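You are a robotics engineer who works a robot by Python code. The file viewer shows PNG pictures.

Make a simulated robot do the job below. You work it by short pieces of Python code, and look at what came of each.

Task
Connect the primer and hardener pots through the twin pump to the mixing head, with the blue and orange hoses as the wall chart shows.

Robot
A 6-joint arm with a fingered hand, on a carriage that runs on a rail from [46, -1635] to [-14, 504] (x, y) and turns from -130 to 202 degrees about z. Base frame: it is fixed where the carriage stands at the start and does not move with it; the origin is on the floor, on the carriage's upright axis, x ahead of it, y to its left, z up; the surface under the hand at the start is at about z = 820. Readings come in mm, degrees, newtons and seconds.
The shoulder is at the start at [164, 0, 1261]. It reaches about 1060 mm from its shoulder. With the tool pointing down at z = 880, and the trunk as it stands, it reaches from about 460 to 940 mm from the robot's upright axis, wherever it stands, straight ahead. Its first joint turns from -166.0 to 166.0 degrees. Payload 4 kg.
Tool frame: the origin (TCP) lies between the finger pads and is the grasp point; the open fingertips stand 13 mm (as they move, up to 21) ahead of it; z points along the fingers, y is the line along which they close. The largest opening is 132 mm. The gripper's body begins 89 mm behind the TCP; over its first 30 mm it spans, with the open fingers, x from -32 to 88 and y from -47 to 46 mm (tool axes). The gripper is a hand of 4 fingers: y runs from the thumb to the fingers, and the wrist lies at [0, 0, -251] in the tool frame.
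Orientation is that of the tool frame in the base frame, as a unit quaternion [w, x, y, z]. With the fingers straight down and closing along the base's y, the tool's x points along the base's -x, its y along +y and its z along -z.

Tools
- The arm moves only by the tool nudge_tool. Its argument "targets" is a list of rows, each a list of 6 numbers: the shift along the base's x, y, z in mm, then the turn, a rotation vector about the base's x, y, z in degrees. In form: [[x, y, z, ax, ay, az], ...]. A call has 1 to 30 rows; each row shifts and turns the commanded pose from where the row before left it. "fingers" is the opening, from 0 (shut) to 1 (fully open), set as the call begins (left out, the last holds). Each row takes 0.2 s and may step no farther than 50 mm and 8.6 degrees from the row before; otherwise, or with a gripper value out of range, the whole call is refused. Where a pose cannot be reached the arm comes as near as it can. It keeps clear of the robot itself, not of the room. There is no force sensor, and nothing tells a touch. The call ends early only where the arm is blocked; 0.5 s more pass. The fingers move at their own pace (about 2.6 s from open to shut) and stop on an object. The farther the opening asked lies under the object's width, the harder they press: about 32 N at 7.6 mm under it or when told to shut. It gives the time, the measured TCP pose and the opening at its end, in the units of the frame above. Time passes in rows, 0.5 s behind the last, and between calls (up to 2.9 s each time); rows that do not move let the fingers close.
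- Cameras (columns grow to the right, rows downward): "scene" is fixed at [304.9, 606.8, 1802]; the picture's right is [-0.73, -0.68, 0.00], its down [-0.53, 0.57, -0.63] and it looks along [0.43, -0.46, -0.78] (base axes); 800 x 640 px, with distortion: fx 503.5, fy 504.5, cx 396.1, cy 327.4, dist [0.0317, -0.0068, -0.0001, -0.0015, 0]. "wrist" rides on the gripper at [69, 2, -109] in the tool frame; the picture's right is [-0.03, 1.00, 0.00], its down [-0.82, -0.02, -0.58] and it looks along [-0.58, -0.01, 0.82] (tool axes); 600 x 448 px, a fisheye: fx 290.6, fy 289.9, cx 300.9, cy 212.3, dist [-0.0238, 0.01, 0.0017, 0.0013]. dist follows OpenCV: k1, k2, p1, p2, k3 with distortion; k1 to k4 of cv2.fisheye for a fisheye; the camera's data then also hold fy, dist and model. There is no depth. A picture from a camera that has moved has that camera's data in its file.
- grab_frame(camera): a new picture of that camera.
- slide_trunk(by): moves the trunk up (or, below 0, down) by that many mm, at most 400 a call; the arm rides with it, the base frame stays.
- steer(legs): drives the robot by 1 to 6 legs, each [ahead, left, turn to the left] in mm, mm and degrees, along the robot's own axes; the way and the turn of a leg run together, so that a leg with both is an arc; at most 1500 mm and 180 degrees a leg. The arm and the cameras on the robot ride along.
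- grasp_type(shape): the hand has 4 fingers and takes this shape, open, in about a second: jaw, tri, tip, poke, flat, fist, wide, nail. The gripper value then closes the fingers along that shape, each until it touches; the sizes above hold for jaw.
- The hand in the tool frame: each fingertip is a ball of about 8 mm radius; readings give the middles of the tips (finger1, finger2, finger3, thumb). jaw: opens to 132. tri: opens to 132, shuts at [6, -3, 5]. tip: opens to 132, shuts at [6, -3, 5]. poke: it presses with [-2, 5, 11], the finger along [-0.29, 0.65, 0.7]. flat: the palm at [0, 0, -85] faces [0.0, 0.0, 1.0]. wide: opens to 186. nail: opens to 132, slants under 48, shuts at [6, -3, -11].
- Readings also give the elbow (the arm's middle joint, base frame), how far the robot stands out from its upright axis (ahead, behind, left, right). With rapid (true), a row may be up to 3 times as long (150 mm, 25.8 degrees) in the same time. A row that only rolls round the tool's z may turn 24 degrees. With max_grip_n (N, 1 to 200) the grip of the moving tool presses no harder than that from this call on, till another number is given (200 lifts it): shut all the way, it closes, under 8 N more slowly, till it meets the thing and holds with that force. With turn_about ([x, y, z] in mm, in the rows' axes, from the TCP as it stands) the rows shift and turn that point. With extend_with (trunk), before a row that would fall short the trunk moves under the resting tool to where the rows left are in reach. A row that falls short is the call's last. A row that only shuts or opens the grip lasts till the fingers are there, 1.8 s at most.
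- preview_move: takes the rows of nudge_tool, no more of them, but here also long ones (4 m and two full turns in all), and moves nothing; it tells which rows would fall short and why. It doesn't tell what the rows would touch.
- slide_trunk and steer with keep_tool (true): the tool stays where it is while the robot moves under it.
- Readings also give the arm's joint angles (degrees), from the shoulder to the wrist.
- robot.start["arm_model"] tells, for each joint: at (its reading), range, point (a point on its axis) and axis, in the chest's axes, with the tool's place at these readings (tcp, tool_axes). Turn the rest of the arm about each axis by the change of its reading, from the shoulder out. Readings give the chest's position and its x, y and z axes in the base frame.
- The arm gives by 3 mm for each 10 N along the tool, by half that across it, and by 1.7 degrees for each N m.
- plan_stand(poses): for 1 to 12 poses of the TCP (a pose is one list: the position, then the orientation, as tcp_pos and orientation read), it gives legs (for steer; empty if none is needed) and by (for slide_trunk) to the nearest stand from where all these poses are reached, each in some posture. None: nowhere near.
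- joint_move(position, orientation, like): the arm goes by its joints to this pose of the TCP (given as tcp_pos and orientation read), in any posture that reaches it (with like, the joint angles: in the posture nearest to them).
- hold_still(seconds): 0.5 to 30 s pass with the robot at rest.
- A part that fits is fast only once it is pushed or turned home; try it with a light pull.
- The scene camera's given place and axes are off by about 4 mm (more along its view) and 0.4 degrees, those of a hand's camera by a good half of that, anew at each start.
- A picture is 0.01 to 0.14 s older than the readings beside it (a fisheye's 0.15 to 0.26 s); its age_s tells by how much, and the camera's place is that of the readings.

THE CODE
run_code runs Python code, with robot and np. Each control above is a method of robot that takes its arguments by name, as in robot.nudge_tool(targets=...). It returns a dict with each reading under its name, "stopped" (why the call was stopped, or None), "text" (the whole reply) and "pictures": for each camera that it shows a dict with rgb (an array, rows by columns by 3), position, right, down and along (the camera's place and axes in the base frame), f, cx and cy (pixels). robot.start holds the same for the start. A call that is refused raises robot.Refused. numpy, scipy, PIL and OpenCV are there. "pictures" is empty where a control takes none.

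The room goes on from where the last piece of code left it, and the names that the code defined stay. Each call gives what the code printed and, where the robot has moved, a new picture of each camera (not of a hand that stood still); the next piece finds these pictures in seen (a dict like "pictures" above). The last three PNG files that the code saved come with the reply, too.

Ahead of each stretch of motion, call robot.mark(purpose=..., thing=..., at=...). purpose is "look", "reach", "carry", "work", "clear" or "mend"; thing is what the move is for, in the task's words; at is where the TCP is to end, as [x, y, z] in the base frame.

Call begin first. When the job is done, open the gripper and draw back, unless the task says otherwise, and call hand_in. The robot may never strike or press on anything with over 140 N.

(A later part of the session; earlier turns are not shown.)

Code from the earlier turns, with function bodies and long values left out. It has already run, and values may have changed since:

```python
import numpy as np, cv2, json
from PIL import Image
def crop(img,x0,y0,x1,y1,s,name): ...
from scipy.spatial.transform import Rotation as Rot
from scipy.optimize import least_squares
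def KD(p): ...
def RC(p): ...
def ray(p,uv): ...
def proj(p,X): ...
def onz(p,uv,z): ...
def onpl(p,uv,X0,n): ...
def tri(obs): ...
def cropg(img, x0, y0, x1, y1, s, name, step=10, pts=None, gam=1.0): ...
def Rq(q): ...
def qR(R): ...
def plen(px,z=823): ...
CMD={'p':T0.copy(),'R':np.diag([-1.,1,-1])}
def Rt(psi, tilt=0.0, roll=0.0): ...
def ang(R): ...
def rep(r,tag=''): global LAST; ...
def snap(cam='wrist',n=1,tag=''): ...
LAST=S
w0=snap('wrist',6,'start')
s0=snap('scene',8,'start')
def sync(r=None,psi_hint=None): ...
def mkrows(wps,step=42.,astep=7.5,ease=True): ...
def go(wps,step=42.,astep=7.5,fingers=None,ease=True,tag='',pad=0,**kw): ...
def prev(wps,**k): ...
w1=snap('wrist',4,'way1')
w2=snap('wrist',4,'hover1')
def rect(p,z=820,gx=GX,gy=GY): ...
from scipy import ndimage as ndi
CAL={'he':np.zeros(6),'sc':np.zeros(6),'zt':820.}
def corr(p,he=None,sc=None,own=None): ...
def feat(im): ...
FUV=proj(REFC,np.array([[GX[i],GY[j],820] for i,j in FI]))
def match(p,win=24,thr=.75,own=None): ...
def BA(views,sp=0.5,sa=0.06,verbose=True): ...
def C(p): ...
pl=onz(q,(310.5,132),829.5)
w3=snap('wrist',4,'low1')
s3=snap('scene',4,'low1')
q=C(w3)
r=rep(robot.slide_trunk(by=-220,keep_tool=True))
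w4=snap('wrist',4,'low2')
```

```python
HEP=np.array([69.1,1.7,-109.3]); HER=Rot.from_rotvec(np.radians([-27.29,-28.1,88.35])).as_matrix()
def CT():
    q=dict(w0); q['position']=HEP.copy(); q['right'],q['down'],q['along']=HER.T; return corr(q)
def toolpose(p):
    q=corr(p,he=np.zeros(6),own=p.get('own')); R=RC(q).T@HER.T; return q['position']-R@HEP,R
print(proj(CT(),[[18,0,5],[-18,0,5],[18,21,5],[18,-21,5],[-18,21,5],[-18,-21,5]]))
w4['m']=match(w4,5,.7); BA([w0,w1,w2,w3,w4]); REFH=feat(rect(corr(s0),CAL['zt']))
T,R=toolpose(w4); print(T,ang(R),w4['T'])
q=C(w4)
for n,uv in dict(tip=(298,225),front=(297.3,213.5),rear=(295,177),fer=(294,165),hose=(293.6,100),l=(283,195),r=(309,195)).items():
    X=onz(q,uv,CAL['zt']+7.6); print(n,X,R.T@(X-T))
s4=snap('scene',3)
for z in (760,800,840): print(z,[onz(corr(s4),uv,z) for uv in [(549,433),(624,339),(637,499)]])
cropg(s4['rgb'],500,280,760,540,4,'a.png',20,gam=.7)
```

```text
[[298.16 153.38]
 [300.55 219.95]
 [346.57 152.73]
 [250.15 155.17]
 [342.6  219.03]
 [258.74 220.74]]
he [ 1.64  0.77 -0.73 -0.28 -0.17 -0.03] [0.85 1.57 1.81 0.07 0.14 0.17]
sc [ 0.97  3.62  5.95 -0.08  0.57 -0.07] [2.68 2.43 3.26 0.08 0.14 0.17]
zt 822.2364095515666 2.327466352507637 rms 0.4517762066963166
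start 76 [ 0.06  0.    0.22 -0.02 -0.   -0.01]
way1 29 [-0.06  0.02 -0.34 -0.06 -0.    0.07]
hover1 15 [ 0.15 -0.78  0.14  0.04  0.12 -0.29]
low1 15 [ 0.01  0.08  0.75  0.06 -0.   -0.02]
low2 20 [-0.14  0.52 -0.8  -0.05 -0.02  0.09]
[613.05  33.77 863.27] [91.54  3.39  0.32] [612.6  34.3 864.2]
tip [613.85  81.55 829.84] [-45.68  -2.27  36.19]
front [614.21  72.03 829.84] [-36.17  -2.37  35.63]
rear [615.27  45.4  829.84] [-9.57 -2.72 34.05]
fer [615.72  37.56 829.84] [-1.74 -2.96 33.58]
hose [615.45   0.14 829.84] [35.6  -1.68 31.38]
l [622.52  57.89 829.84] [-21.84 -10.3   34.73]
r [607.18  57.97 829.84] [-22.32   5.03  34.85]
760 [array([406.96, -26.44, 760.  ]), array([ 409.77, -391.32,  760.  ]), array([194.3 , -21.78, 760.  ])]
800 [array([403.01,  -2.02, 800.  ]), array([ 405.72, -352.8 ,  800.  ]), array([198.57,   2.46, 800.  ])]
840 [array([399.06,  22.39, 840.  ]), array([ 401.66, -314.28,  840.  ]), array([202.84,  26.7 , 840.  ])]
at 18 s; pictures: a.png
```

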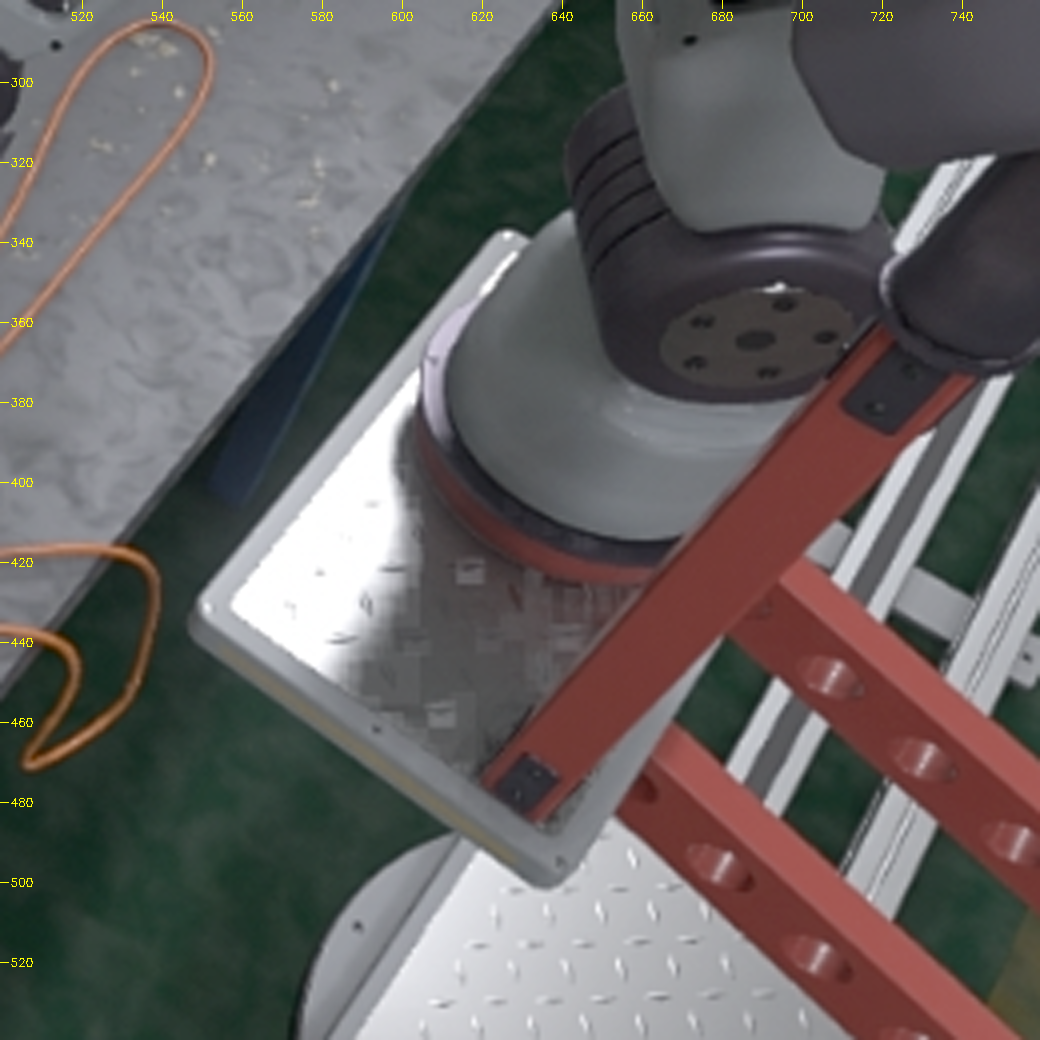

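```python
def synccam(p,hint=None):
    T,R=toolpose(p); a=ang(R); h=CMD['a'][0] if hint is None else hint
    a[0]+=360*np.round((h-a[0])/360); CMD['p']=T.copy(); CMD['a']=a; CMD['R']=Rt(*a)
def hd(psi): return np.array([np.cos(np.radians(psi)),np.sin(np.radians(psi)),0])
def grasp_pose(front,psi,tilt,zt,back=19):
    R=Rt(psi,tilt); c=np.array(front,float)-back*hd(psi); c[2]=zt+8+36*np.sin(np.radians(tilt))
    return c-R@np.array([-18,0,5.])
synccam(w4)
g=grasp_pose([614.3,72.5,0],92.3,4,821); print(g)
r=go([(g+[0,0,14],[92.3,4,0]),(g,[92.3,4,0])],step=8)
w5=snap('wrist',4,'at1'); w5['m']=match(w5,6,.65); print(len(w5['m']), toolpose(w5)[0]-CMD['p'])
s5=snap('scene',4)
cropg(w5['rgb'],200,100,400,300,5,'a.png',20,gam=.8)
cropg(s5['rgb'],420,330,510,420,10,'b.png',gam=.7)
```

```text
[615.8   35.23 835.24]
 t 19.8 tcp [616.4, 33.5, 836.7] d [ 0.6  -1.73  1.46] ang [92.52  4.22  0.07] w 26.7 stop None
   tips [[17.9, 21.4, 4.8], [-17.3, 20.4, 4.7], [-17.8, -20.7, 4.8], [16.9, -20.2, 4.4]] j [-33.9, 22.1, 0.0, 135.1, 10.1, 20.8, -157.7]
18 [ 1.23 -1.93  1.04]
at 20 s; pictures: scene, wrist, a.png, b.png
```

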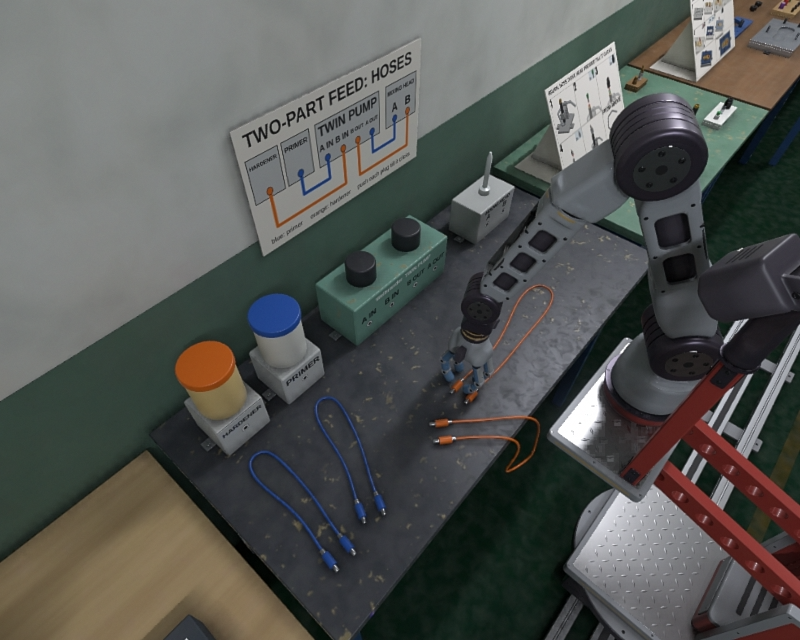

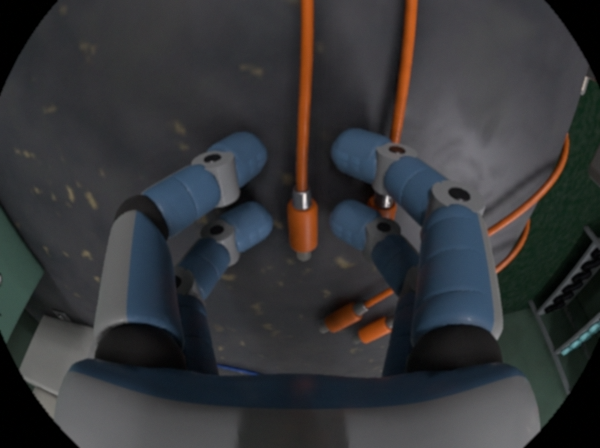

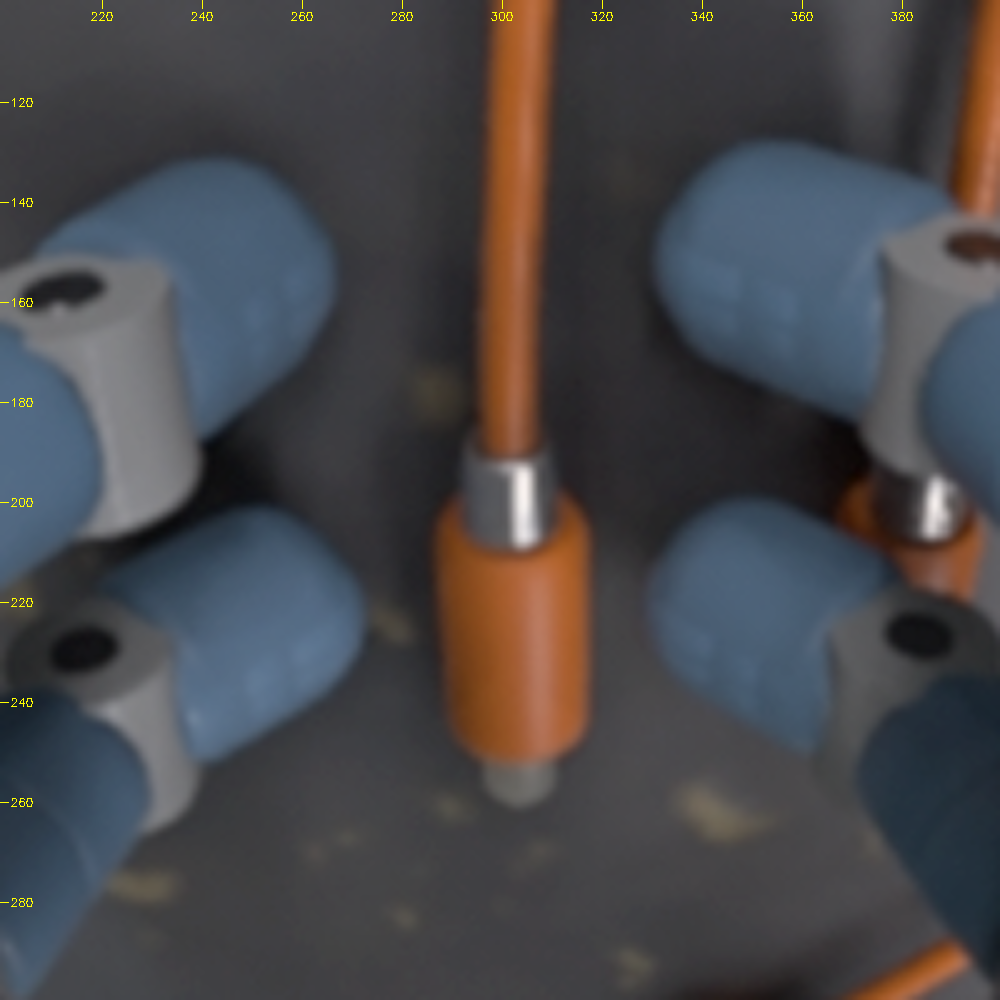

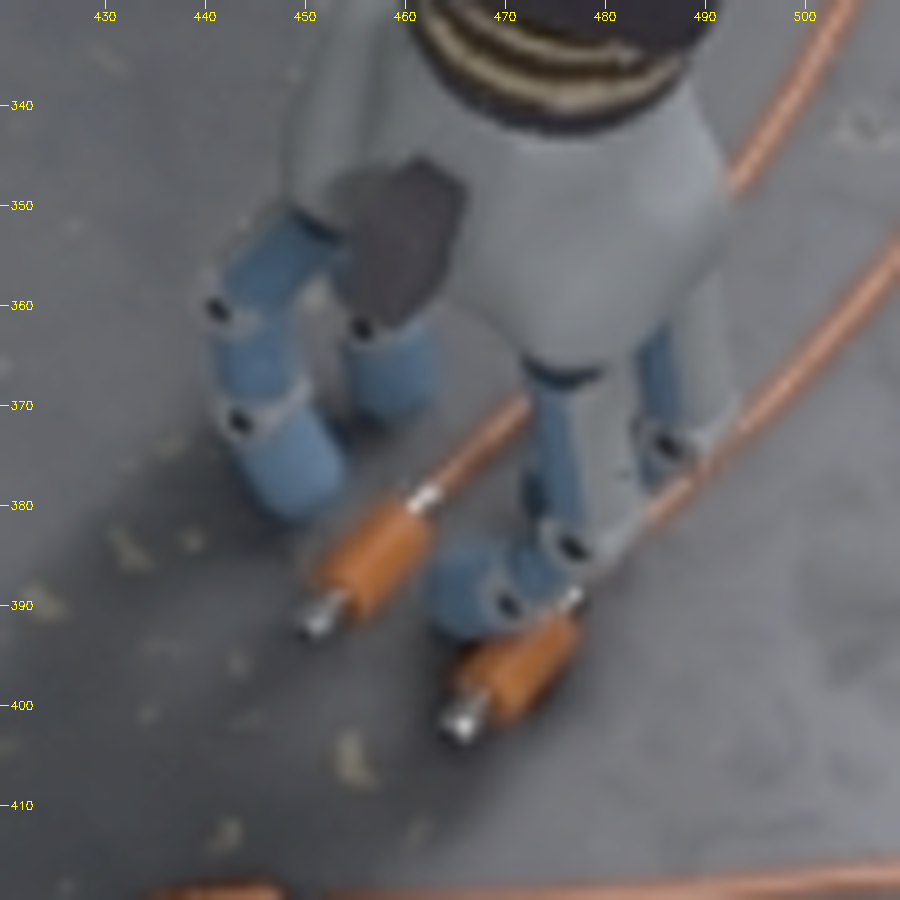

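```python
def loc(p,sp=1.0,sa=0.15,verbose=True):
    p['m']=match(p,6,.65); m=[(k,u) for k,u,_ in p['m'] if k in CAL['F']]
    if len(m)<4: print('few',len(m)); return
    F=np.array([np.r_[CAL['F'][k],CAL['zt']] for k,_ in m]); U=np.array([u for _,u in m]); d=np.linalg.norm(F-p['position'],axis=1); sg=np.hypot(.25,.35*290/d)
    s=least_squares(lambda w:np.r_[w/np.array([sp]*3+[sa]*3),((proj(corr(p,own=w),F)-U)/sg[:,None]).ravel()],np.zeros(6),loss='soft_l1',f_scale=1.5); p['own']=s.x
    if verbose: print('loc',len(m),s.x,'rms',np.sqrt(np.mean(s.fun**2)).round(2),'tool',toolpose(p)[0],ang(toolpose(p)[1]))
loc(w5)
r=go([(CMD['p']+[0,1,-2],CMD['a'])])
w6=snap('wrist',4,'at1b'); loc(w6)
robot.nudge_tool(targets=[[0]*6],fingers=0.0); r=rep(robot.nudge_tool(targets=[[0]*6]))
w7=snap('wrist',4,'grip1'); loc(w7); s7=snap('scene',4)
Image.fromarray(np.hstack([cropg(w['rgb'],240,110,360,290,5,None,20,gam=.8) for w in (w6,w7)])).save('a.png')
cropg(s7['rgb'],420,330,510,420,10,'b.png',gam=.7)
```

```text
loc 17 [ 0.55  0.58 -0.67 -0.19  0.25  0.04] rms 0.73 tool [617.07  33.53 835.37] [92.61  4.12  0.21]
 t 20.2 tcp [616.3, 34.0, 836.2] d [ 0.5  -2.23  2.96] ang [92.51  4.05 -0.09] w 26.9 stop None
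   tips [[17.7, 20.4, 4.9], [-17.3, 20.4, 4.7], [-17.8, -20.7, 4.8], [18.6, -20.2, 4.9]] j [-34.1, 22.2, 0.0, 135.1, 9.9, 20.8, -157.3]
loc 17 [-0.12 -0.5   0.52  0.03  0.03  0.01] rms 0.63 tool [617.03  33.57 835.82] [92.54  4.23  0.08]
 t 21.6 tcp [616.7, 36.3, 836.0] d [0.9  0.07 2.76] ang [92.58  4.21 -0.42] w 3.1 stop None
   tips [[17.9, 9.3, 6.4], [-17.6, 14.4, 6.2], [-18.1, -14.4, 5.2], [18.8, -8.2, 5.6]] j [-34.3, 22.1, 0.0, 135.1, 9.4, 20.6, -156.8]
loc 19 [ 0.64  0.06 -0.18 -0.06 -0.   -0.07] rms 0.72 tool [617.85  35.13 836.58] [92.63  4.05 -0.34]
at 22 s; pictures: scene, wrist, a.png, b.png
```

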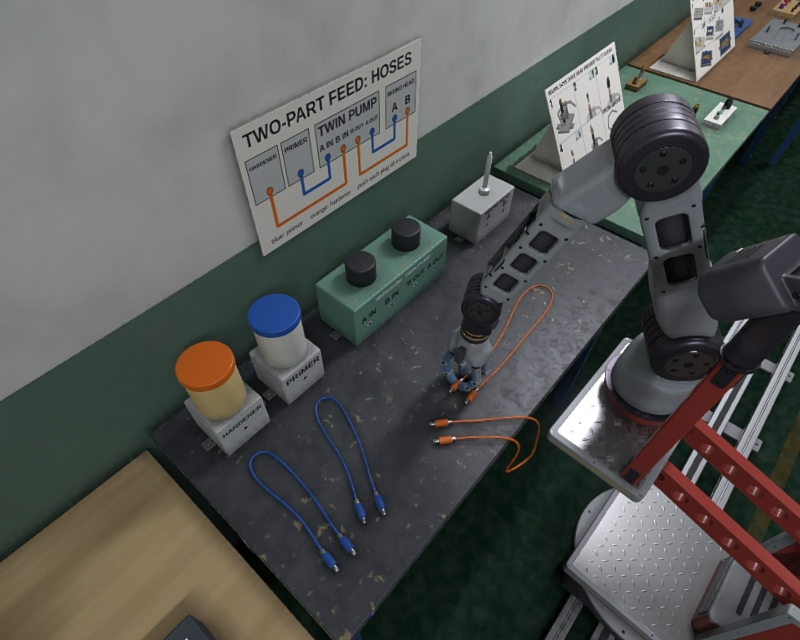

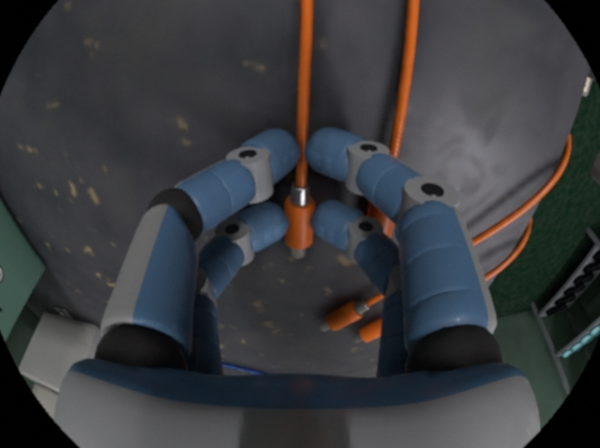

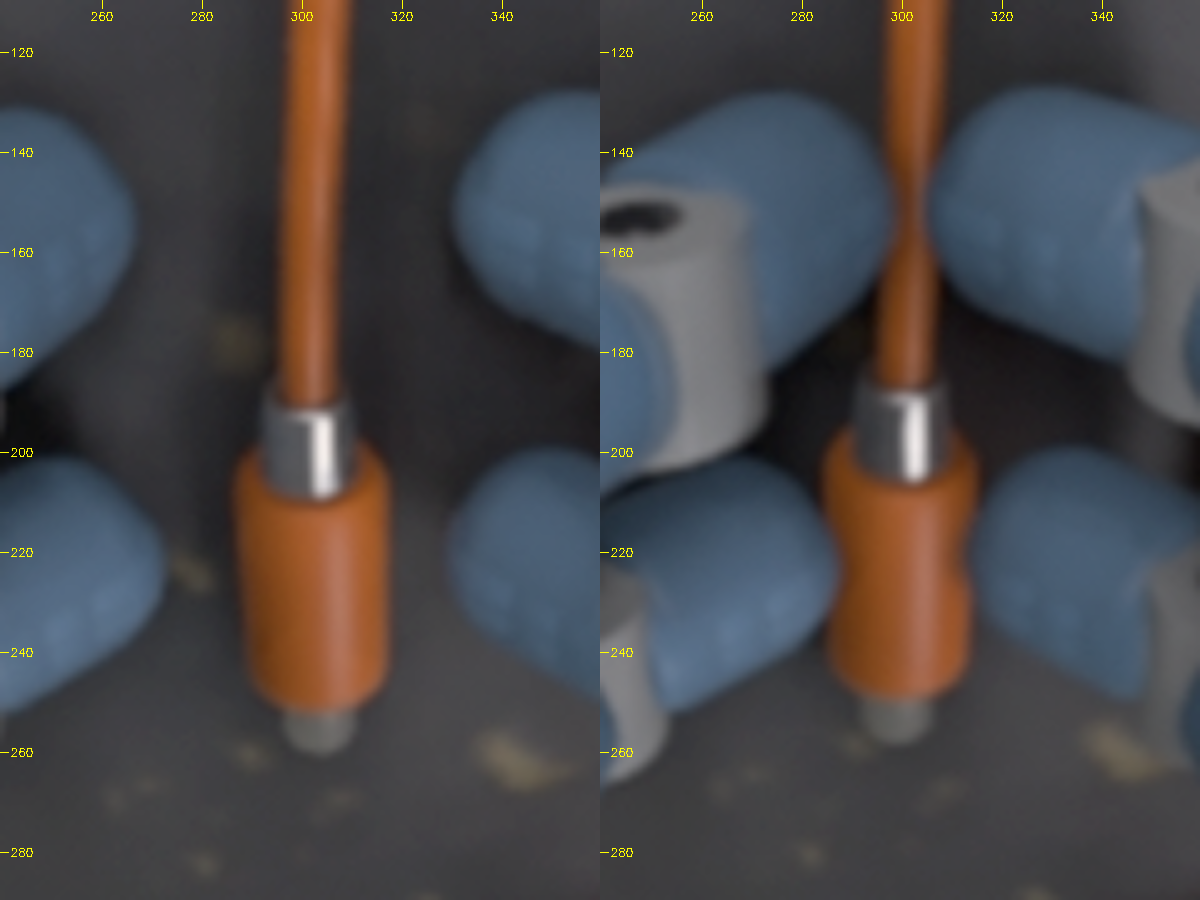

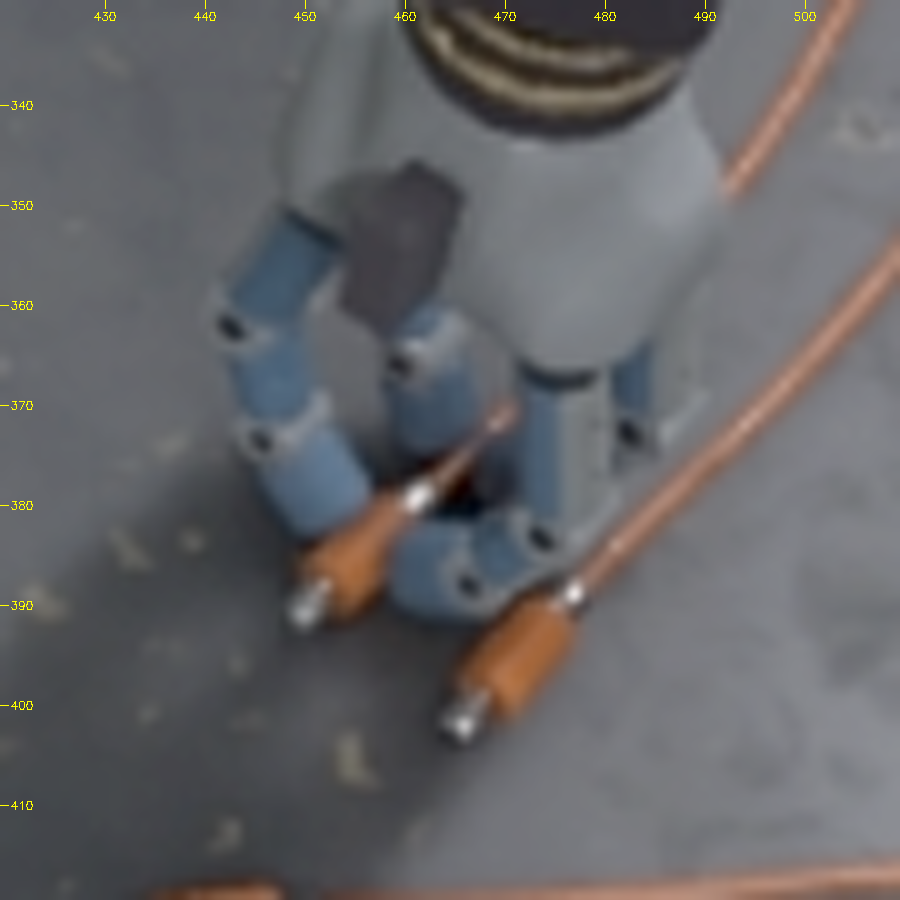

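```python
robot.mark(purpose='carry',thing='orange hose to mixing head B',at=[848,-480,873])
r=go([(CMD['p']+[0,0,25],[92.3,4,0]),(CMD['p']+[8,-10,70],[88,4,0])],step=20)
w8=snap('wrist',4,'lift1')
Image.fromarray(np.hstack([cropg(w['rgb'],240,110,360,290,5,None,20,gam=.8) for w in (w7,w8)])).save('a.png')
tp=np.array(r['fingertips'])
if tp[1,1]-tp[2,1]>24:
    r=go([([715,-190,965],[45,4,0]),([765,-430,905],[5,4,0]),([785,-478,880],[1.6,4,0])],step=35)
    w9=snap('wrist',4,'preHB'); loc(w9); s9=snap('scene',4)
    cropg(w9['rgb'],150,100,450,380,4,'b.png',20,gam=.8)
    cropg(s9['rgb'],440,150,570,280,8,'c.png',gam=.7)
```

```text
t 23.9 tcp [623.9, 26.6, 902.8] d [ 0.1   0.37 -0.44] ang [88.13  4.3  -0.17] w 0.2 stop None
   tips [[17.9, 9.3, 6.4], [-17.9, 12.4, 5.8], [-18.9, -12.9, 5.2], [18.6, -7.0, 6.3]] j [-32.5, 13.3, 0.0, 133.0, 6.7, 31.4, -150.9]
 t 28.0 tcp [785.9, -475.7, 878.9] d [ 0.9  2.3 -1.1] ang [1.84 4.24 0.05] w 0.2 stop None
   tips [[17.9, 9.3, 6.4], [-17.1, 6.1, 3.0], [-17.9, -7.6, 3.6], [18.6, -7.3, 6.7]] j [31.5, 31.8, 0.0, 105.6, 3.8, 39.3, -125.9]
loc 6 [-0.1  -1.25  0.36 -0.12  0.01 -0.03] rms 0.57 tool [ 785.88 -478.64  879.46] [1.88 4.23 0.05]
at 29 s; pictures: scene, wrist, a.png, b.png, c.png
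```

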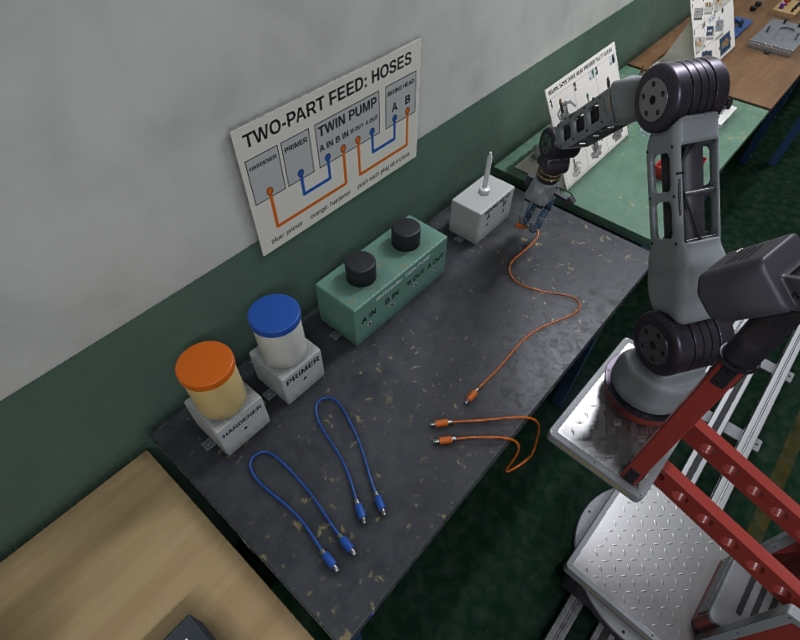

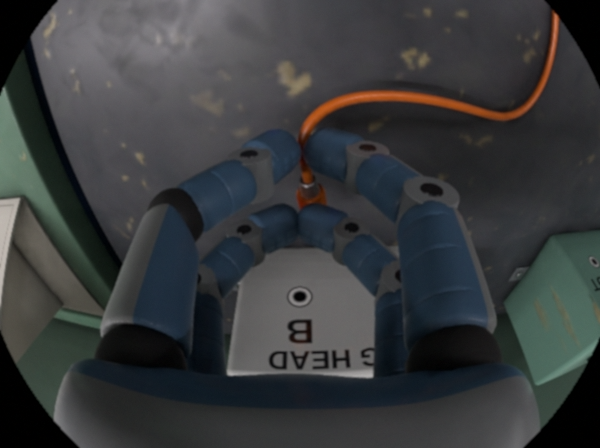

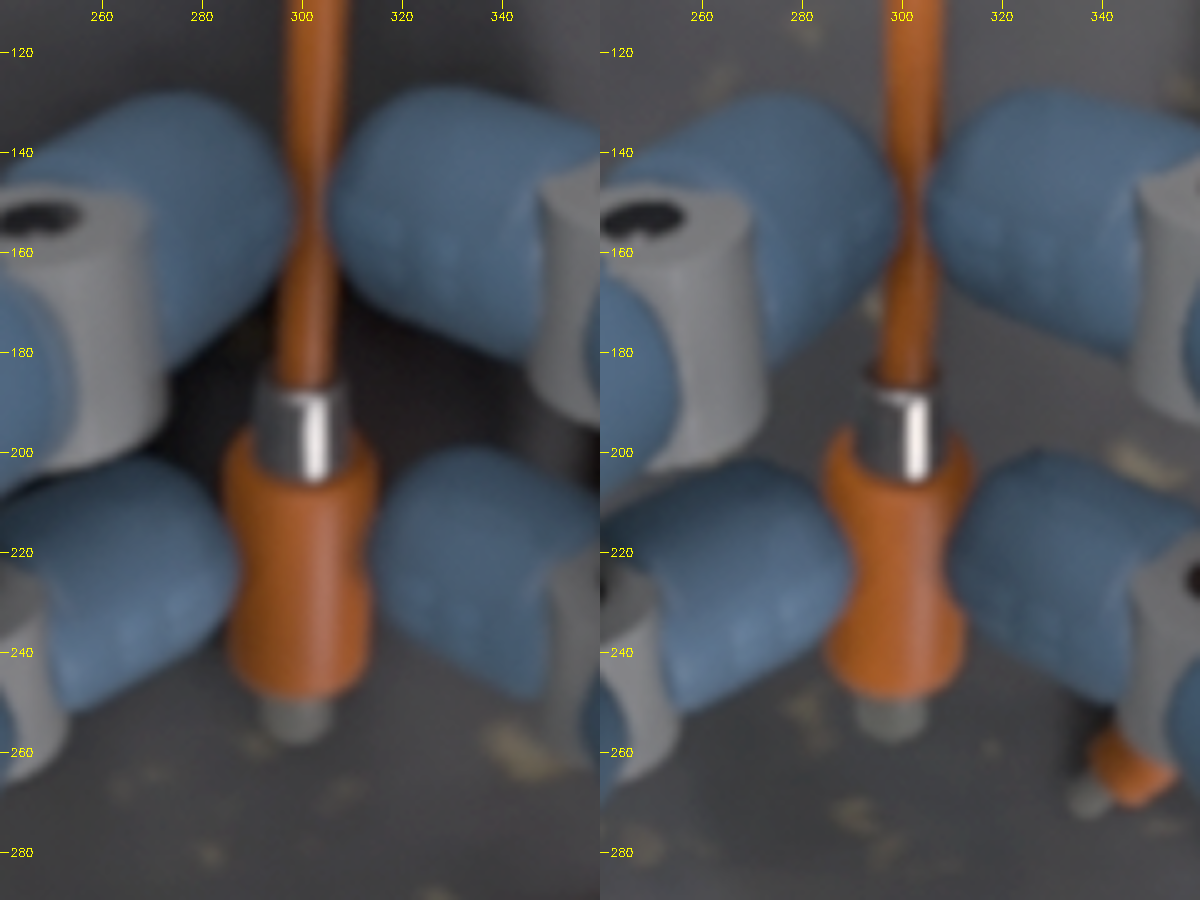

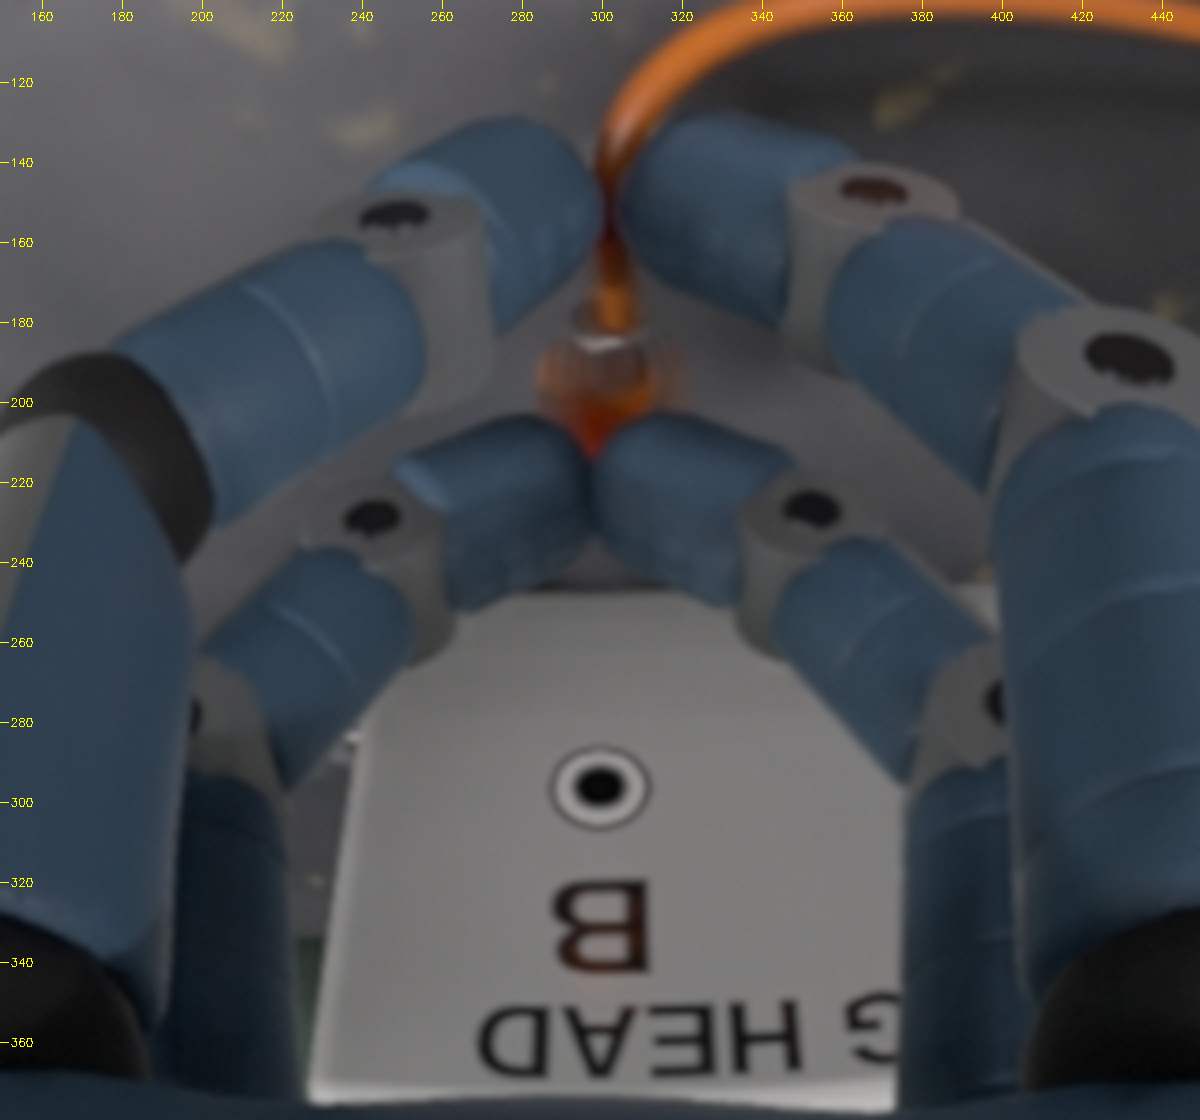

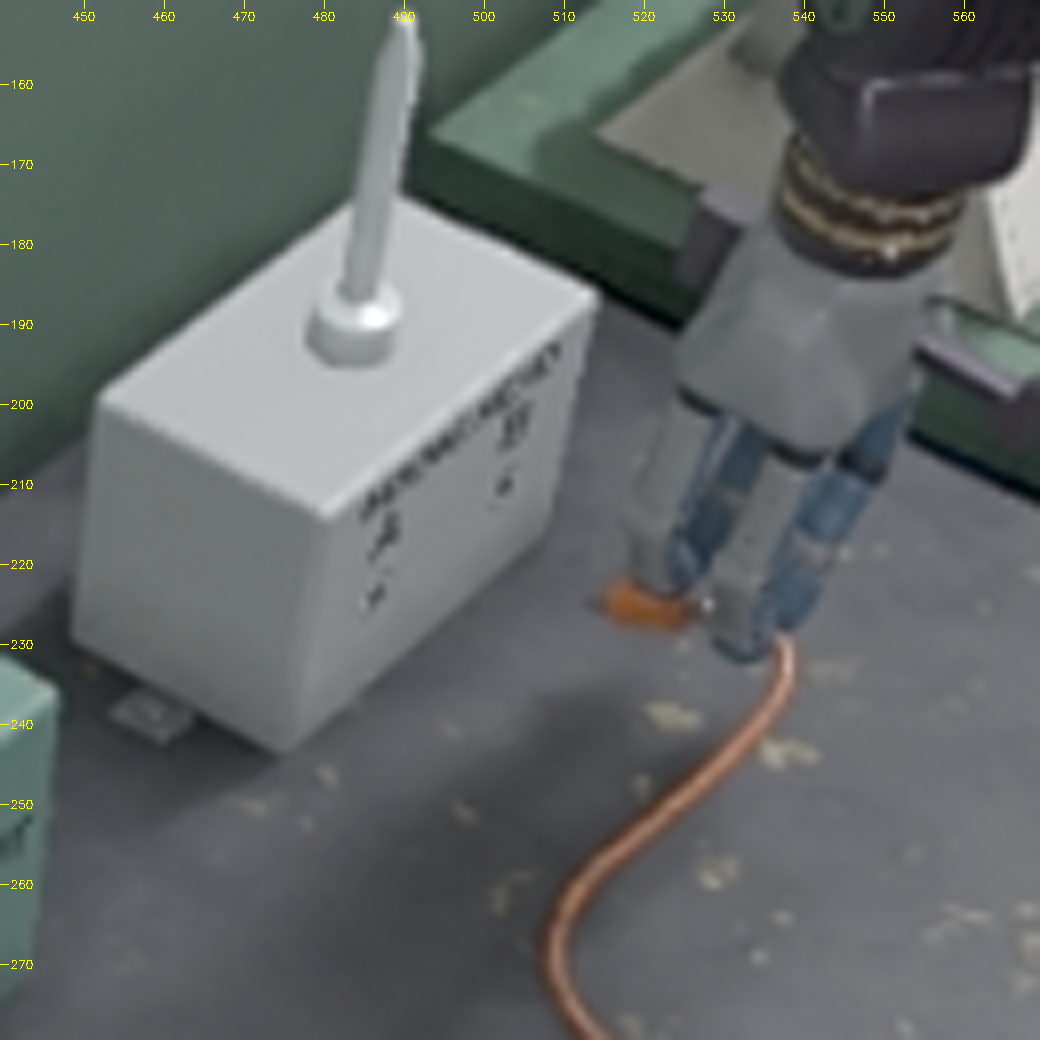

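```python
robot.mark(purpose='mend',thing='orange hose plug',at=[786,-478,835])
r=go([([783,-478,852],[1.6,0,0])],step=12)
r=rep(robot.nudge_tool(targets=[[0]*6],fingers=0.2))
wa=snap('wrist',3,'set1'); loc(wa); sa_=snap('scene',3)
cropg(wa['rgb'],200,80,400,320,5,'a.png',20,gam=.7)
```

```text
t 30.1 tcp [782.7, -477.3, 850.9] d [-0.3  0.7 -1.1] ang [1.83 0.12 0.11] w 0.2 stop None
   tips [[17.5, 8.9, 5.8], [-17.3, 4.1, 1.3], [-18.2, -6.0, 2.4], [18.5, -6.2, 6.0]] j [30.7, 35.4, 0.0, 104.0, 0.3, 40.4, -122.5]
 t 31.4 tcp [783.1, -476.2, 852.2] d [0.1 1.8 0.2] ang [1.83 0.23 0.11] w 26.3 stop None
   tips [[18.0, 21.7, 4.7], [-18.7, 21.0, 4.9], [-18.3, -21.4, 5.2], [18.0, -20.3, 4.7]] j [30.7, 35.5, 0.0, 103.9, 0.3, 40.5, -122.5]
loc 5 [ 0.88 -1.62  0.74 -0.14 -0.06 -0.04] rms 0.65 tool [ 783.21 -479.3   851.8 ] [ 1.9   0.37 -0.  ]
at 31 s; pictures: scene, wrist, a.png
```

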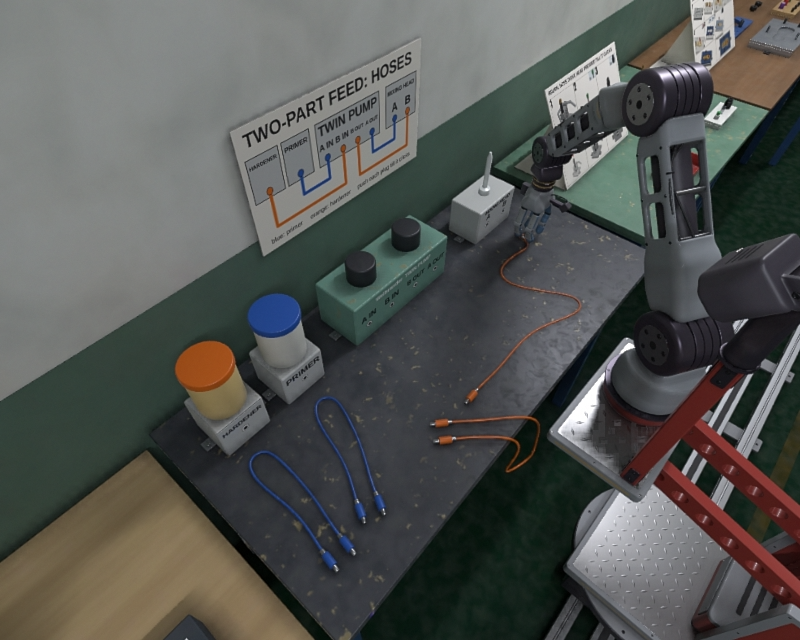

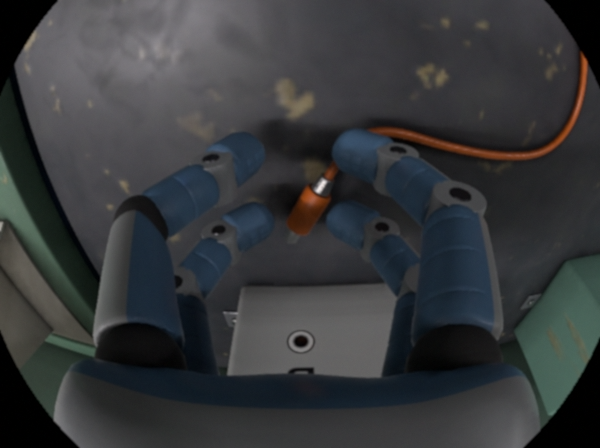

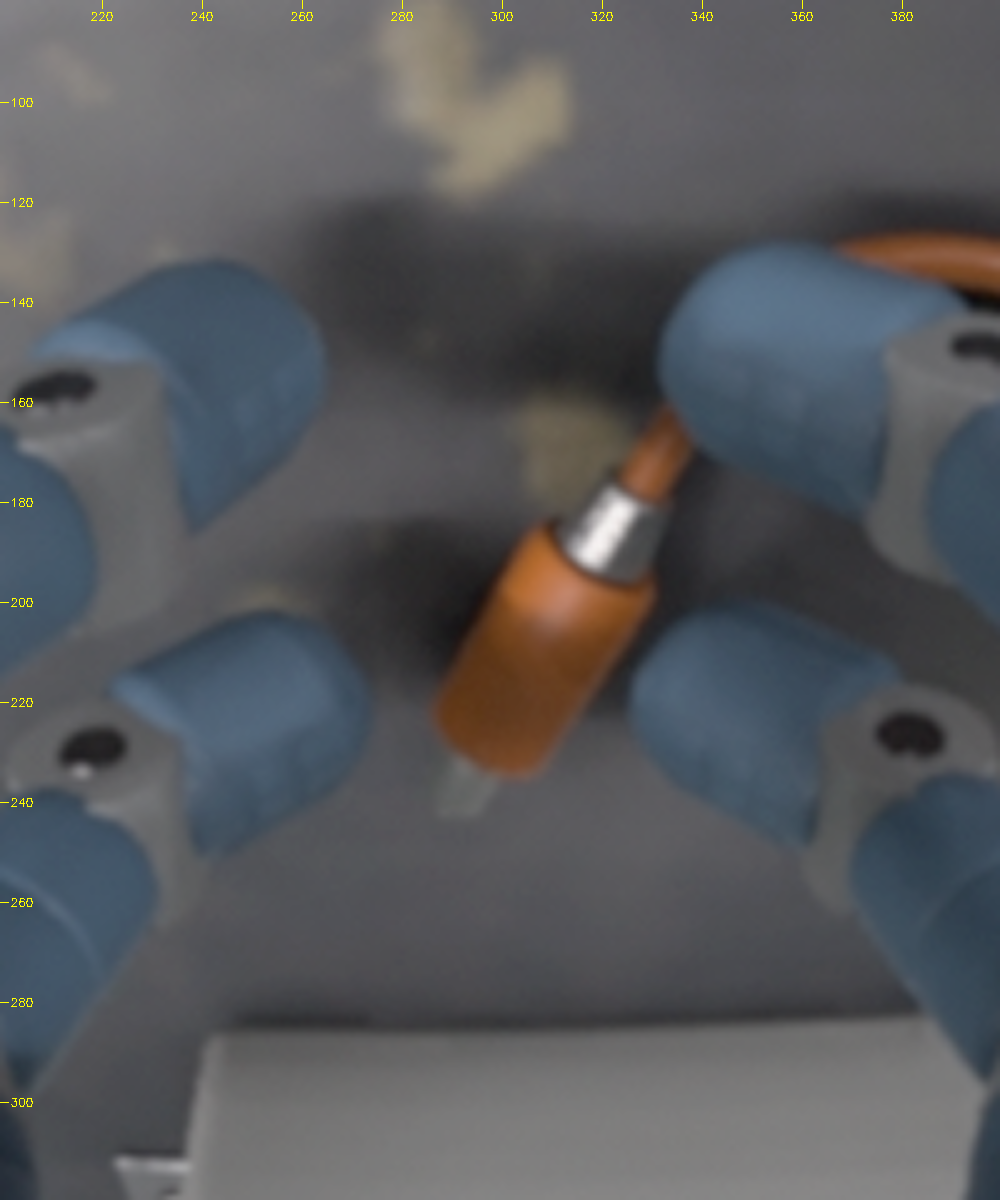

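```python
def colmask(im,col):
    f=im.astype(np.float32)+3; s=f.sum(2)
    return (f[...,0]-f[...,2])/s if col=='o' else (f[...,2]-f[...,0]-1.3*np.maximum(f[...,1]-f[...,0],0))/s
def cyl_pts(c,ax,r,a0,a1,n=28):
    ax=ax/np.linalg.norm(ax); u=np.cross(ax,[0,0,1.]); u/=np.linalg.norm(u); v=np.cross(ax,u); t=np.linspace(0,2*np.pi,n,endpoint=False)
    ring=r*(np.cos(t)[:,None]*u+np.sin(t)[:,None]*v); return np.r_[c+a0*ax+ring,c+a1*ax+ring]
RB_=7.6
def draw_plug(a,q,front,ax,x0,y0,s,col=(0,255,0)):
    for r_,a0,a1 in((RB_,0,-28),(4,12,0),(4.6,-28,-36)):
        uv=(proj(q,cyl_pts(np.array(front,float),np.array(ax,float),r_,a0,a1))-[x0,y0]+.5)*s
        cv2.polylines(a,[cv2.convexHull((uv*16).astype(np.int32))],True,col,1,cv2.LINE_AA,4)
def show_plug(p,q,front,ax,name,s=7,h=50,gam=.7):
    c=proj(q,np.array(front)-12*np.array(ax)).astype(int); x0,y0=max(c[0]-h,0),max(c[1]-h,0)
    a=cropg(p['rgb'],x0,y0,c[0]+h,c[1]+h,s,None,10,gam=gam); draw_plug(a,q,front,ax,x0,y0,s)
    if name: Image.fromarray(a).save(name)
    return a
def fit_lying(p,uv_front,uv_rear,col,q=None):
    # body silhouette fit for a plug lying on the bench
    q=q or C(p); z=CAL['zt']+RB_; A=onz(q,uv_front,z);B=onz(q,uv_rear,z); d=A-B; psi=np.degrees(np.arctan2(d[1],d[0])); mid=(A+B)/2
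    c=proj(q,mid); h=int(3.0*np.linalg.norm(proj(q,mid+[0,0,0])-proj(q,mid+10*np.cross(hd(psi),[0,0,1])))+6); x0,y0=max(int(c[0])-h,0),max(int(c[1])-h,0)
    M=colmask(p['rgb'][y0:y0+2*h,x0:x0+2*h],col); hi=np.percentile(M,97); lo=np.median(M); M=np.clip((M-lo)/(0.75*(hi-lo)),0,1)
    def ren(x):
        im=np.zeros((M.shape[0]*4,M.shape[1]*4),np.uint8); m=np.r_[x[:2],z]
        for r_,a0,a1,v in((RB_,14,-14,255),(4.4,-14.5,-22,0)):
            uv=(proj(q,cyl_pts(m,hd(x[2]),r_,a0,a1))-[x0,y0]+.5)*4-.5; cv2.fillConvexPoly(im,cv2.convexHull((uv*16).astype(np.int32)),v,cv2.LINE_AA,4)
        return cv2.GaussianBlur(cv2.resize(im.astype(np.float32)/255,M.shape[::-1],interpolation=cv2.INTER_AREA),(0,0),1.0)
    from scipy.optimize import minimize
    x=np.r_[mid[:2],psi]; s=minimize(lambda x:((ren(x)-M)**2).sum(),x,method='Nelder-Mead',options=dict(initial_simplex=np.r_[[x],x+np.diag([1.5,1.5,4])],xatol=.03,fatol=.003))
    x=s.x; return np.r_[x[:2],z]+14*hd(x[2]),x[2]
for p in (w5,w9,wa): p['m']=match(p,6,.65,p.get('own'))
BA([w0,w1,w2,w3,w4,w5,w9,wa]); REFH=feat(rect(corr(s0),CAL['zt']))
f,psi=fit_lying(wa,(298,227),(319,192),'o'); print(f,psi)
f4,psi4=fit_lying(w4,(297,213),(295,177),'o'); print(f4,psi4)
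Image.fromarray(np.hstack([show_plug(wa,C(wa),f,hd(psi),None,6),show_plug(w4,C(w4),f4,hd(psi4),None,6)])).save('a.png')
def port_px(p,uv,h=7):
    x0,y0=int(round(uv[0]))-h,int(round(uv[1]))-h; g=p['rgb'][y0:y0+2*h+1,x0:x0+2*h+1].astype(float).mean(2)
    g=cv2.resize(g,None,fx=8,fy=8,interpolation=cv2.INTER_CUBIC); c=g[h*4:-h*4,h*4:-h*4]; i,j=np.unravel_index(c.argmin(),c.shape); i+=h*4;j+=h*4
    th=g[i,j]+.45*(np.percentile(g,70)-g[i,j]); lab,_=ndi.label(g<th); m=lab==lab[i,j]; w=(th-g)*m; w=np.minimum(w,w.max()*.4); cy,cx=ndi.center_of_mass(w)
    return np.array([x0+(cx+.5)/8-.5,y0+(cy+.5)/8-.5])
PO={'HB':[(w0,port_px(w0,(235.3,190.8),3)),(w1,port_px(w1,(27.5,82),4)),(w9,port_px(w9,(299.5,296),10)),(wa,port_px(wa,(301,341),11))]}
print([u for _,u in PO['HB']]); print(tri([(C(p),u) for p,u in PO['HB']]))
print(onz(C(wa),(250,284),CAL['zt']),onz(C(wa),(380,281),CAL['zt']),onz(C(w9),(300,246),CAL['zt']))
```

```text
he [ 1.7   2.19 -0.47 -0.22 -0.06 -0.09] [0.79 1.54 1.82 0.06 0.1  0.12]
sc [ 2.12  3.49  5.11 -0.11  0.48 -0.16] [2.25 2.36 2.81 0.08 0.1  0.13]
zt 823.1110953200506 2.3211667484460814 rms 0.48869505411048575
start 76 [-0.02  0.58 -0.17 -0.01  0.01  0.01]
way1 29 [-0.19  0.11 -0.34 -0.04 -0.01  0.08]
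hover1 15 [ 0.16 -0.84  0.35  0.05  0.1  -0.29]
low1 15 [ 0.01 -0.02  1.08  0.07 -0.01 -0.03]
low2 20 [-0.18  0.4  -0.5  -0.04 -0.03  0.08]
at1 17 [ 0.07  0.22 -0.85 -0.06  0.1  -0.  ]
preHB 6 [-0.33 -0.17  0.11 -0.01  0.01 -0.01]
set1 5 [ 0.58 -0.44  0.52 -0.04 -0.02  0.  ]
[ 819.84 -478.9   830.71] -25.548556317409766
[613.75  72.5  830.71] 93.16924643657735
[array([235.49, 191.08]), array([27.83, 82.31]), array([299.56, 296.24]), array([300.46, 341.  ])]
(array([ 877.25, -476.02,  873.3 ]), [array([-0.21,  0.19]), array([ 0.16, -0.16]), array([ 0.41, -0.18]), array([0.12, 0.14])])
[ 881.37 -513.88  823.11] [ 878.3  -416.23  823.11] [ 879.68 -475.98  823.11]
at 31 s; pictures: a.png
```

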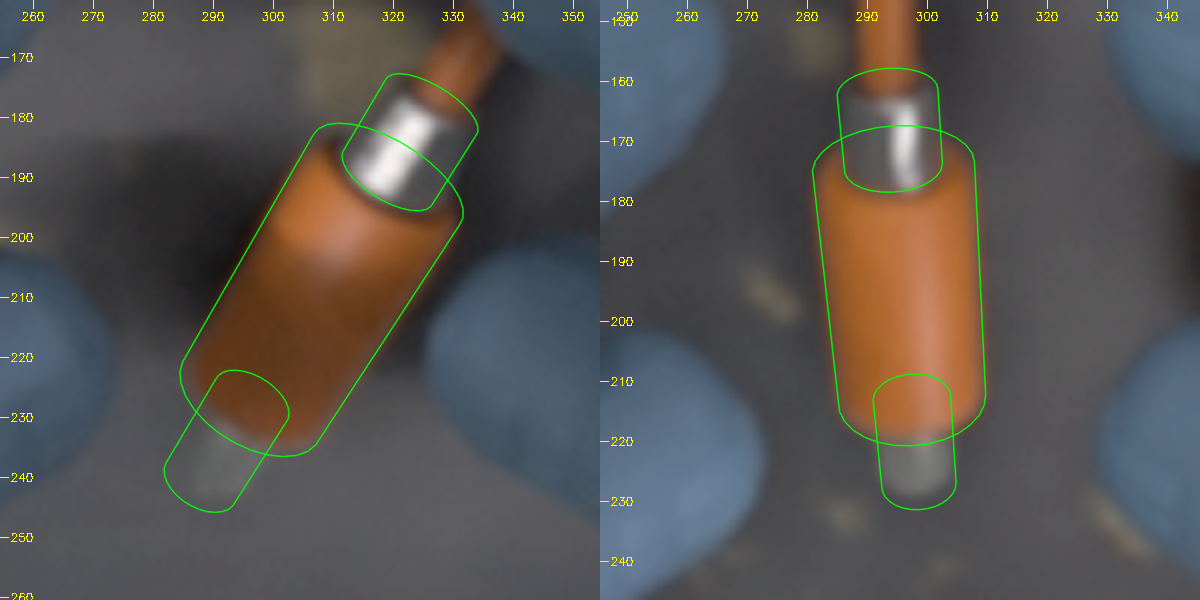

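```python
import inspect
def BA(views,sp=0.6,sa=0.1,verbose=True):
    ks=sorted({k for p in views for k,_,_ in p['m']}); idx={k:i for i,k in enumerate(ks)}
    F0=np.array([onz(corr(s0),FUV[k],CAL['zt'])[:2] for k in ks]); nv=len(views)
    I=[np.array([idx[k] for k,_,_ in p['m']],int) for p in views]; U=[np.array([u for _,u,_ in p['m']]).reshape(-1,2) for p in views]
    def res(x):
        he,scc,zt=x[:6],x[6:12],x[12]; own=x[13:13+6*nv].reshape(nv,6); F=np.c_[x[13+6*nv:].reshape(-1,2),np.full(len(ks),zt)]
        o=[he/np.array([2.5]*3+[.3]*3),scc/np.array([5,5,8,.5,.5,.5]),[(zt-821.3)/.5],(own/np.array([sp]*3+[sa]*3)).ravel(),((proj(corr(s0,sc=scc),F)-FUV[ks])/.25).ravel()]
        for p,i,u,w in zip(views,I,U,own):
            if len(i):
                d=np.linalg.norm(F[i]-p['position'],axis=1); sg=np.hypot(.25,.35*290/d)
                o.append(((proj(corr(p,he=he,own=w),F[i])-u)/sg[:,None]).ravel())
        return np.concatenate(o)
    x0=np.r_[CAL['he'],CAL['sc'],CAL['zt'],np.zeros(6*nv),F0.ravel()]
    s=least_squares(res,x0,loss='soft_l1',f_scale=1.5,max_nfev=30); x=s.x
    sd=np.sqrt(np.diag(np.linalg.inv(s.jac.T@s.jac)))
    CAL.update(he=x[:6],sc=x[6:12],zt=x[12],F={k:x[13+6*nv:].reshape(-1,2)[i] for k,i in idx.items()})
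    for p,w in zip(views,x[13:13+6*nv].reshape(nv,6)): p['own']=w
    if verbose:
        print('he',x[:6],sd[:6]);print('sc',x[6:12],sd[6:12]);print('zt',x[12],sd[12],'rms',np.sqrt(np.mean(s.fun**2)))
        for p in views: print(p['tag'],len(p['m']),p['own'])
VIEWS=[w0,w1,w2,w3,w4,w5,w9,wa]
BA(VIEWS); REFH=feat(rect(corr(s0),CAL['zt'])); RB_=7.4
print(proj(CT(),[[18,0,5],[-18,0,5]]))
f,psi=fit_lying(wa,(298,227),(319,192),'o'); print(f,psi)
def grasp_pose(front,psi,tilt,zt,back=18.5):
    R=Rt(psi,tilt); c=np.array(front,float)-back*hd(psi); c[2]=zt+8+max(0,36*np.sin(np.radians(tilt)))
    return c-R@np.array([-18,0,5.])
synccam(wa)
g=grasp_pose(f,psi,-1,CAL['zt']-.5); print(g)
r=go([(g+[0,0,17],[psi,-1,0]),(g,[psi,-1,0])],step=9)
wb=snap('wrist',3,'at2'); loc(wb)
fb,pb=fit_lying(wb,(301,243),(301,205),'o'); T,R=toolpose(wb); print(R.T@(fb-T),pb-ang(R)[0])
show_plug(wb,C(wb),fb,hd(pb),'a.png',6,80);
```

```text
he [ 1.71  1.07  0.72 -0.23 -0.07 -0.08] [0.86 0.87 0.63 0.07 0.12 0.13]
sc [ 2.17  4.78  6.42 -0.1   0.49 -0.16] [2.42 2.07 2.69 0.08 0.11 0.14]
zt 821.3852644190395 0.494985245926084 rms 0.430722959340849
start 76 [ 0.01  0.64 -0.11 -0.03  0.    0.01]
way1 29 [-0.25  0.2  -0.39 -0.06 -0.01  0.09]
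hover1 15 [ 0.26 -0.89  0.3   0.06  0.16 -0.3 ]
low1 15 [-0.11 -0.12  0.82  0.11 -0.02 -0.02]
low2 20 [-0.25  0.43 -0.64 -0.04 -0.04  0.1 ]
at1 17 [ 0.19  0.33 -0.7  -0.1   0.19  0.01]
preHB 6 [-0.34 -0.26  0.15 -0.03  0.02 -0.02]
set1 5 [ 0.6  -0.48  0.52 -0.08 -0.05  0.01]
[[296.76 152.07]
 [299.24 219.52]]
[ 819.94 -479.05  828.79] -25.520433095704576
[ 787.08 -463.37  834.2 ]
 t 33.3 tcp [788.9, -463.0, 835.0] d [1.82 0.37 0.8 ] ang [-25.54  -0.92  -0.09] w 26.0 stop None
   tips [[17.6, 20.8, 5.3], [-18.7, 21.0, 4.9], [-18.3, -21.4, 5.2], [18.0, -20.3, 4.7]] j [29.0, 37.3, 0.0, 103.8, -0.1, 39.8, -93.1]
loc 7 [-0.52 -0.55  0.75 -0.04  0.   -0.06] rms 0.63 tool [ 787.93 -463.88  834.72] [-25.5   -0.94   0.04]
[-36.17  -0.31   5.34] -0.2026671657613761
at 33 s; pictures: scene, wrist, a.png
```

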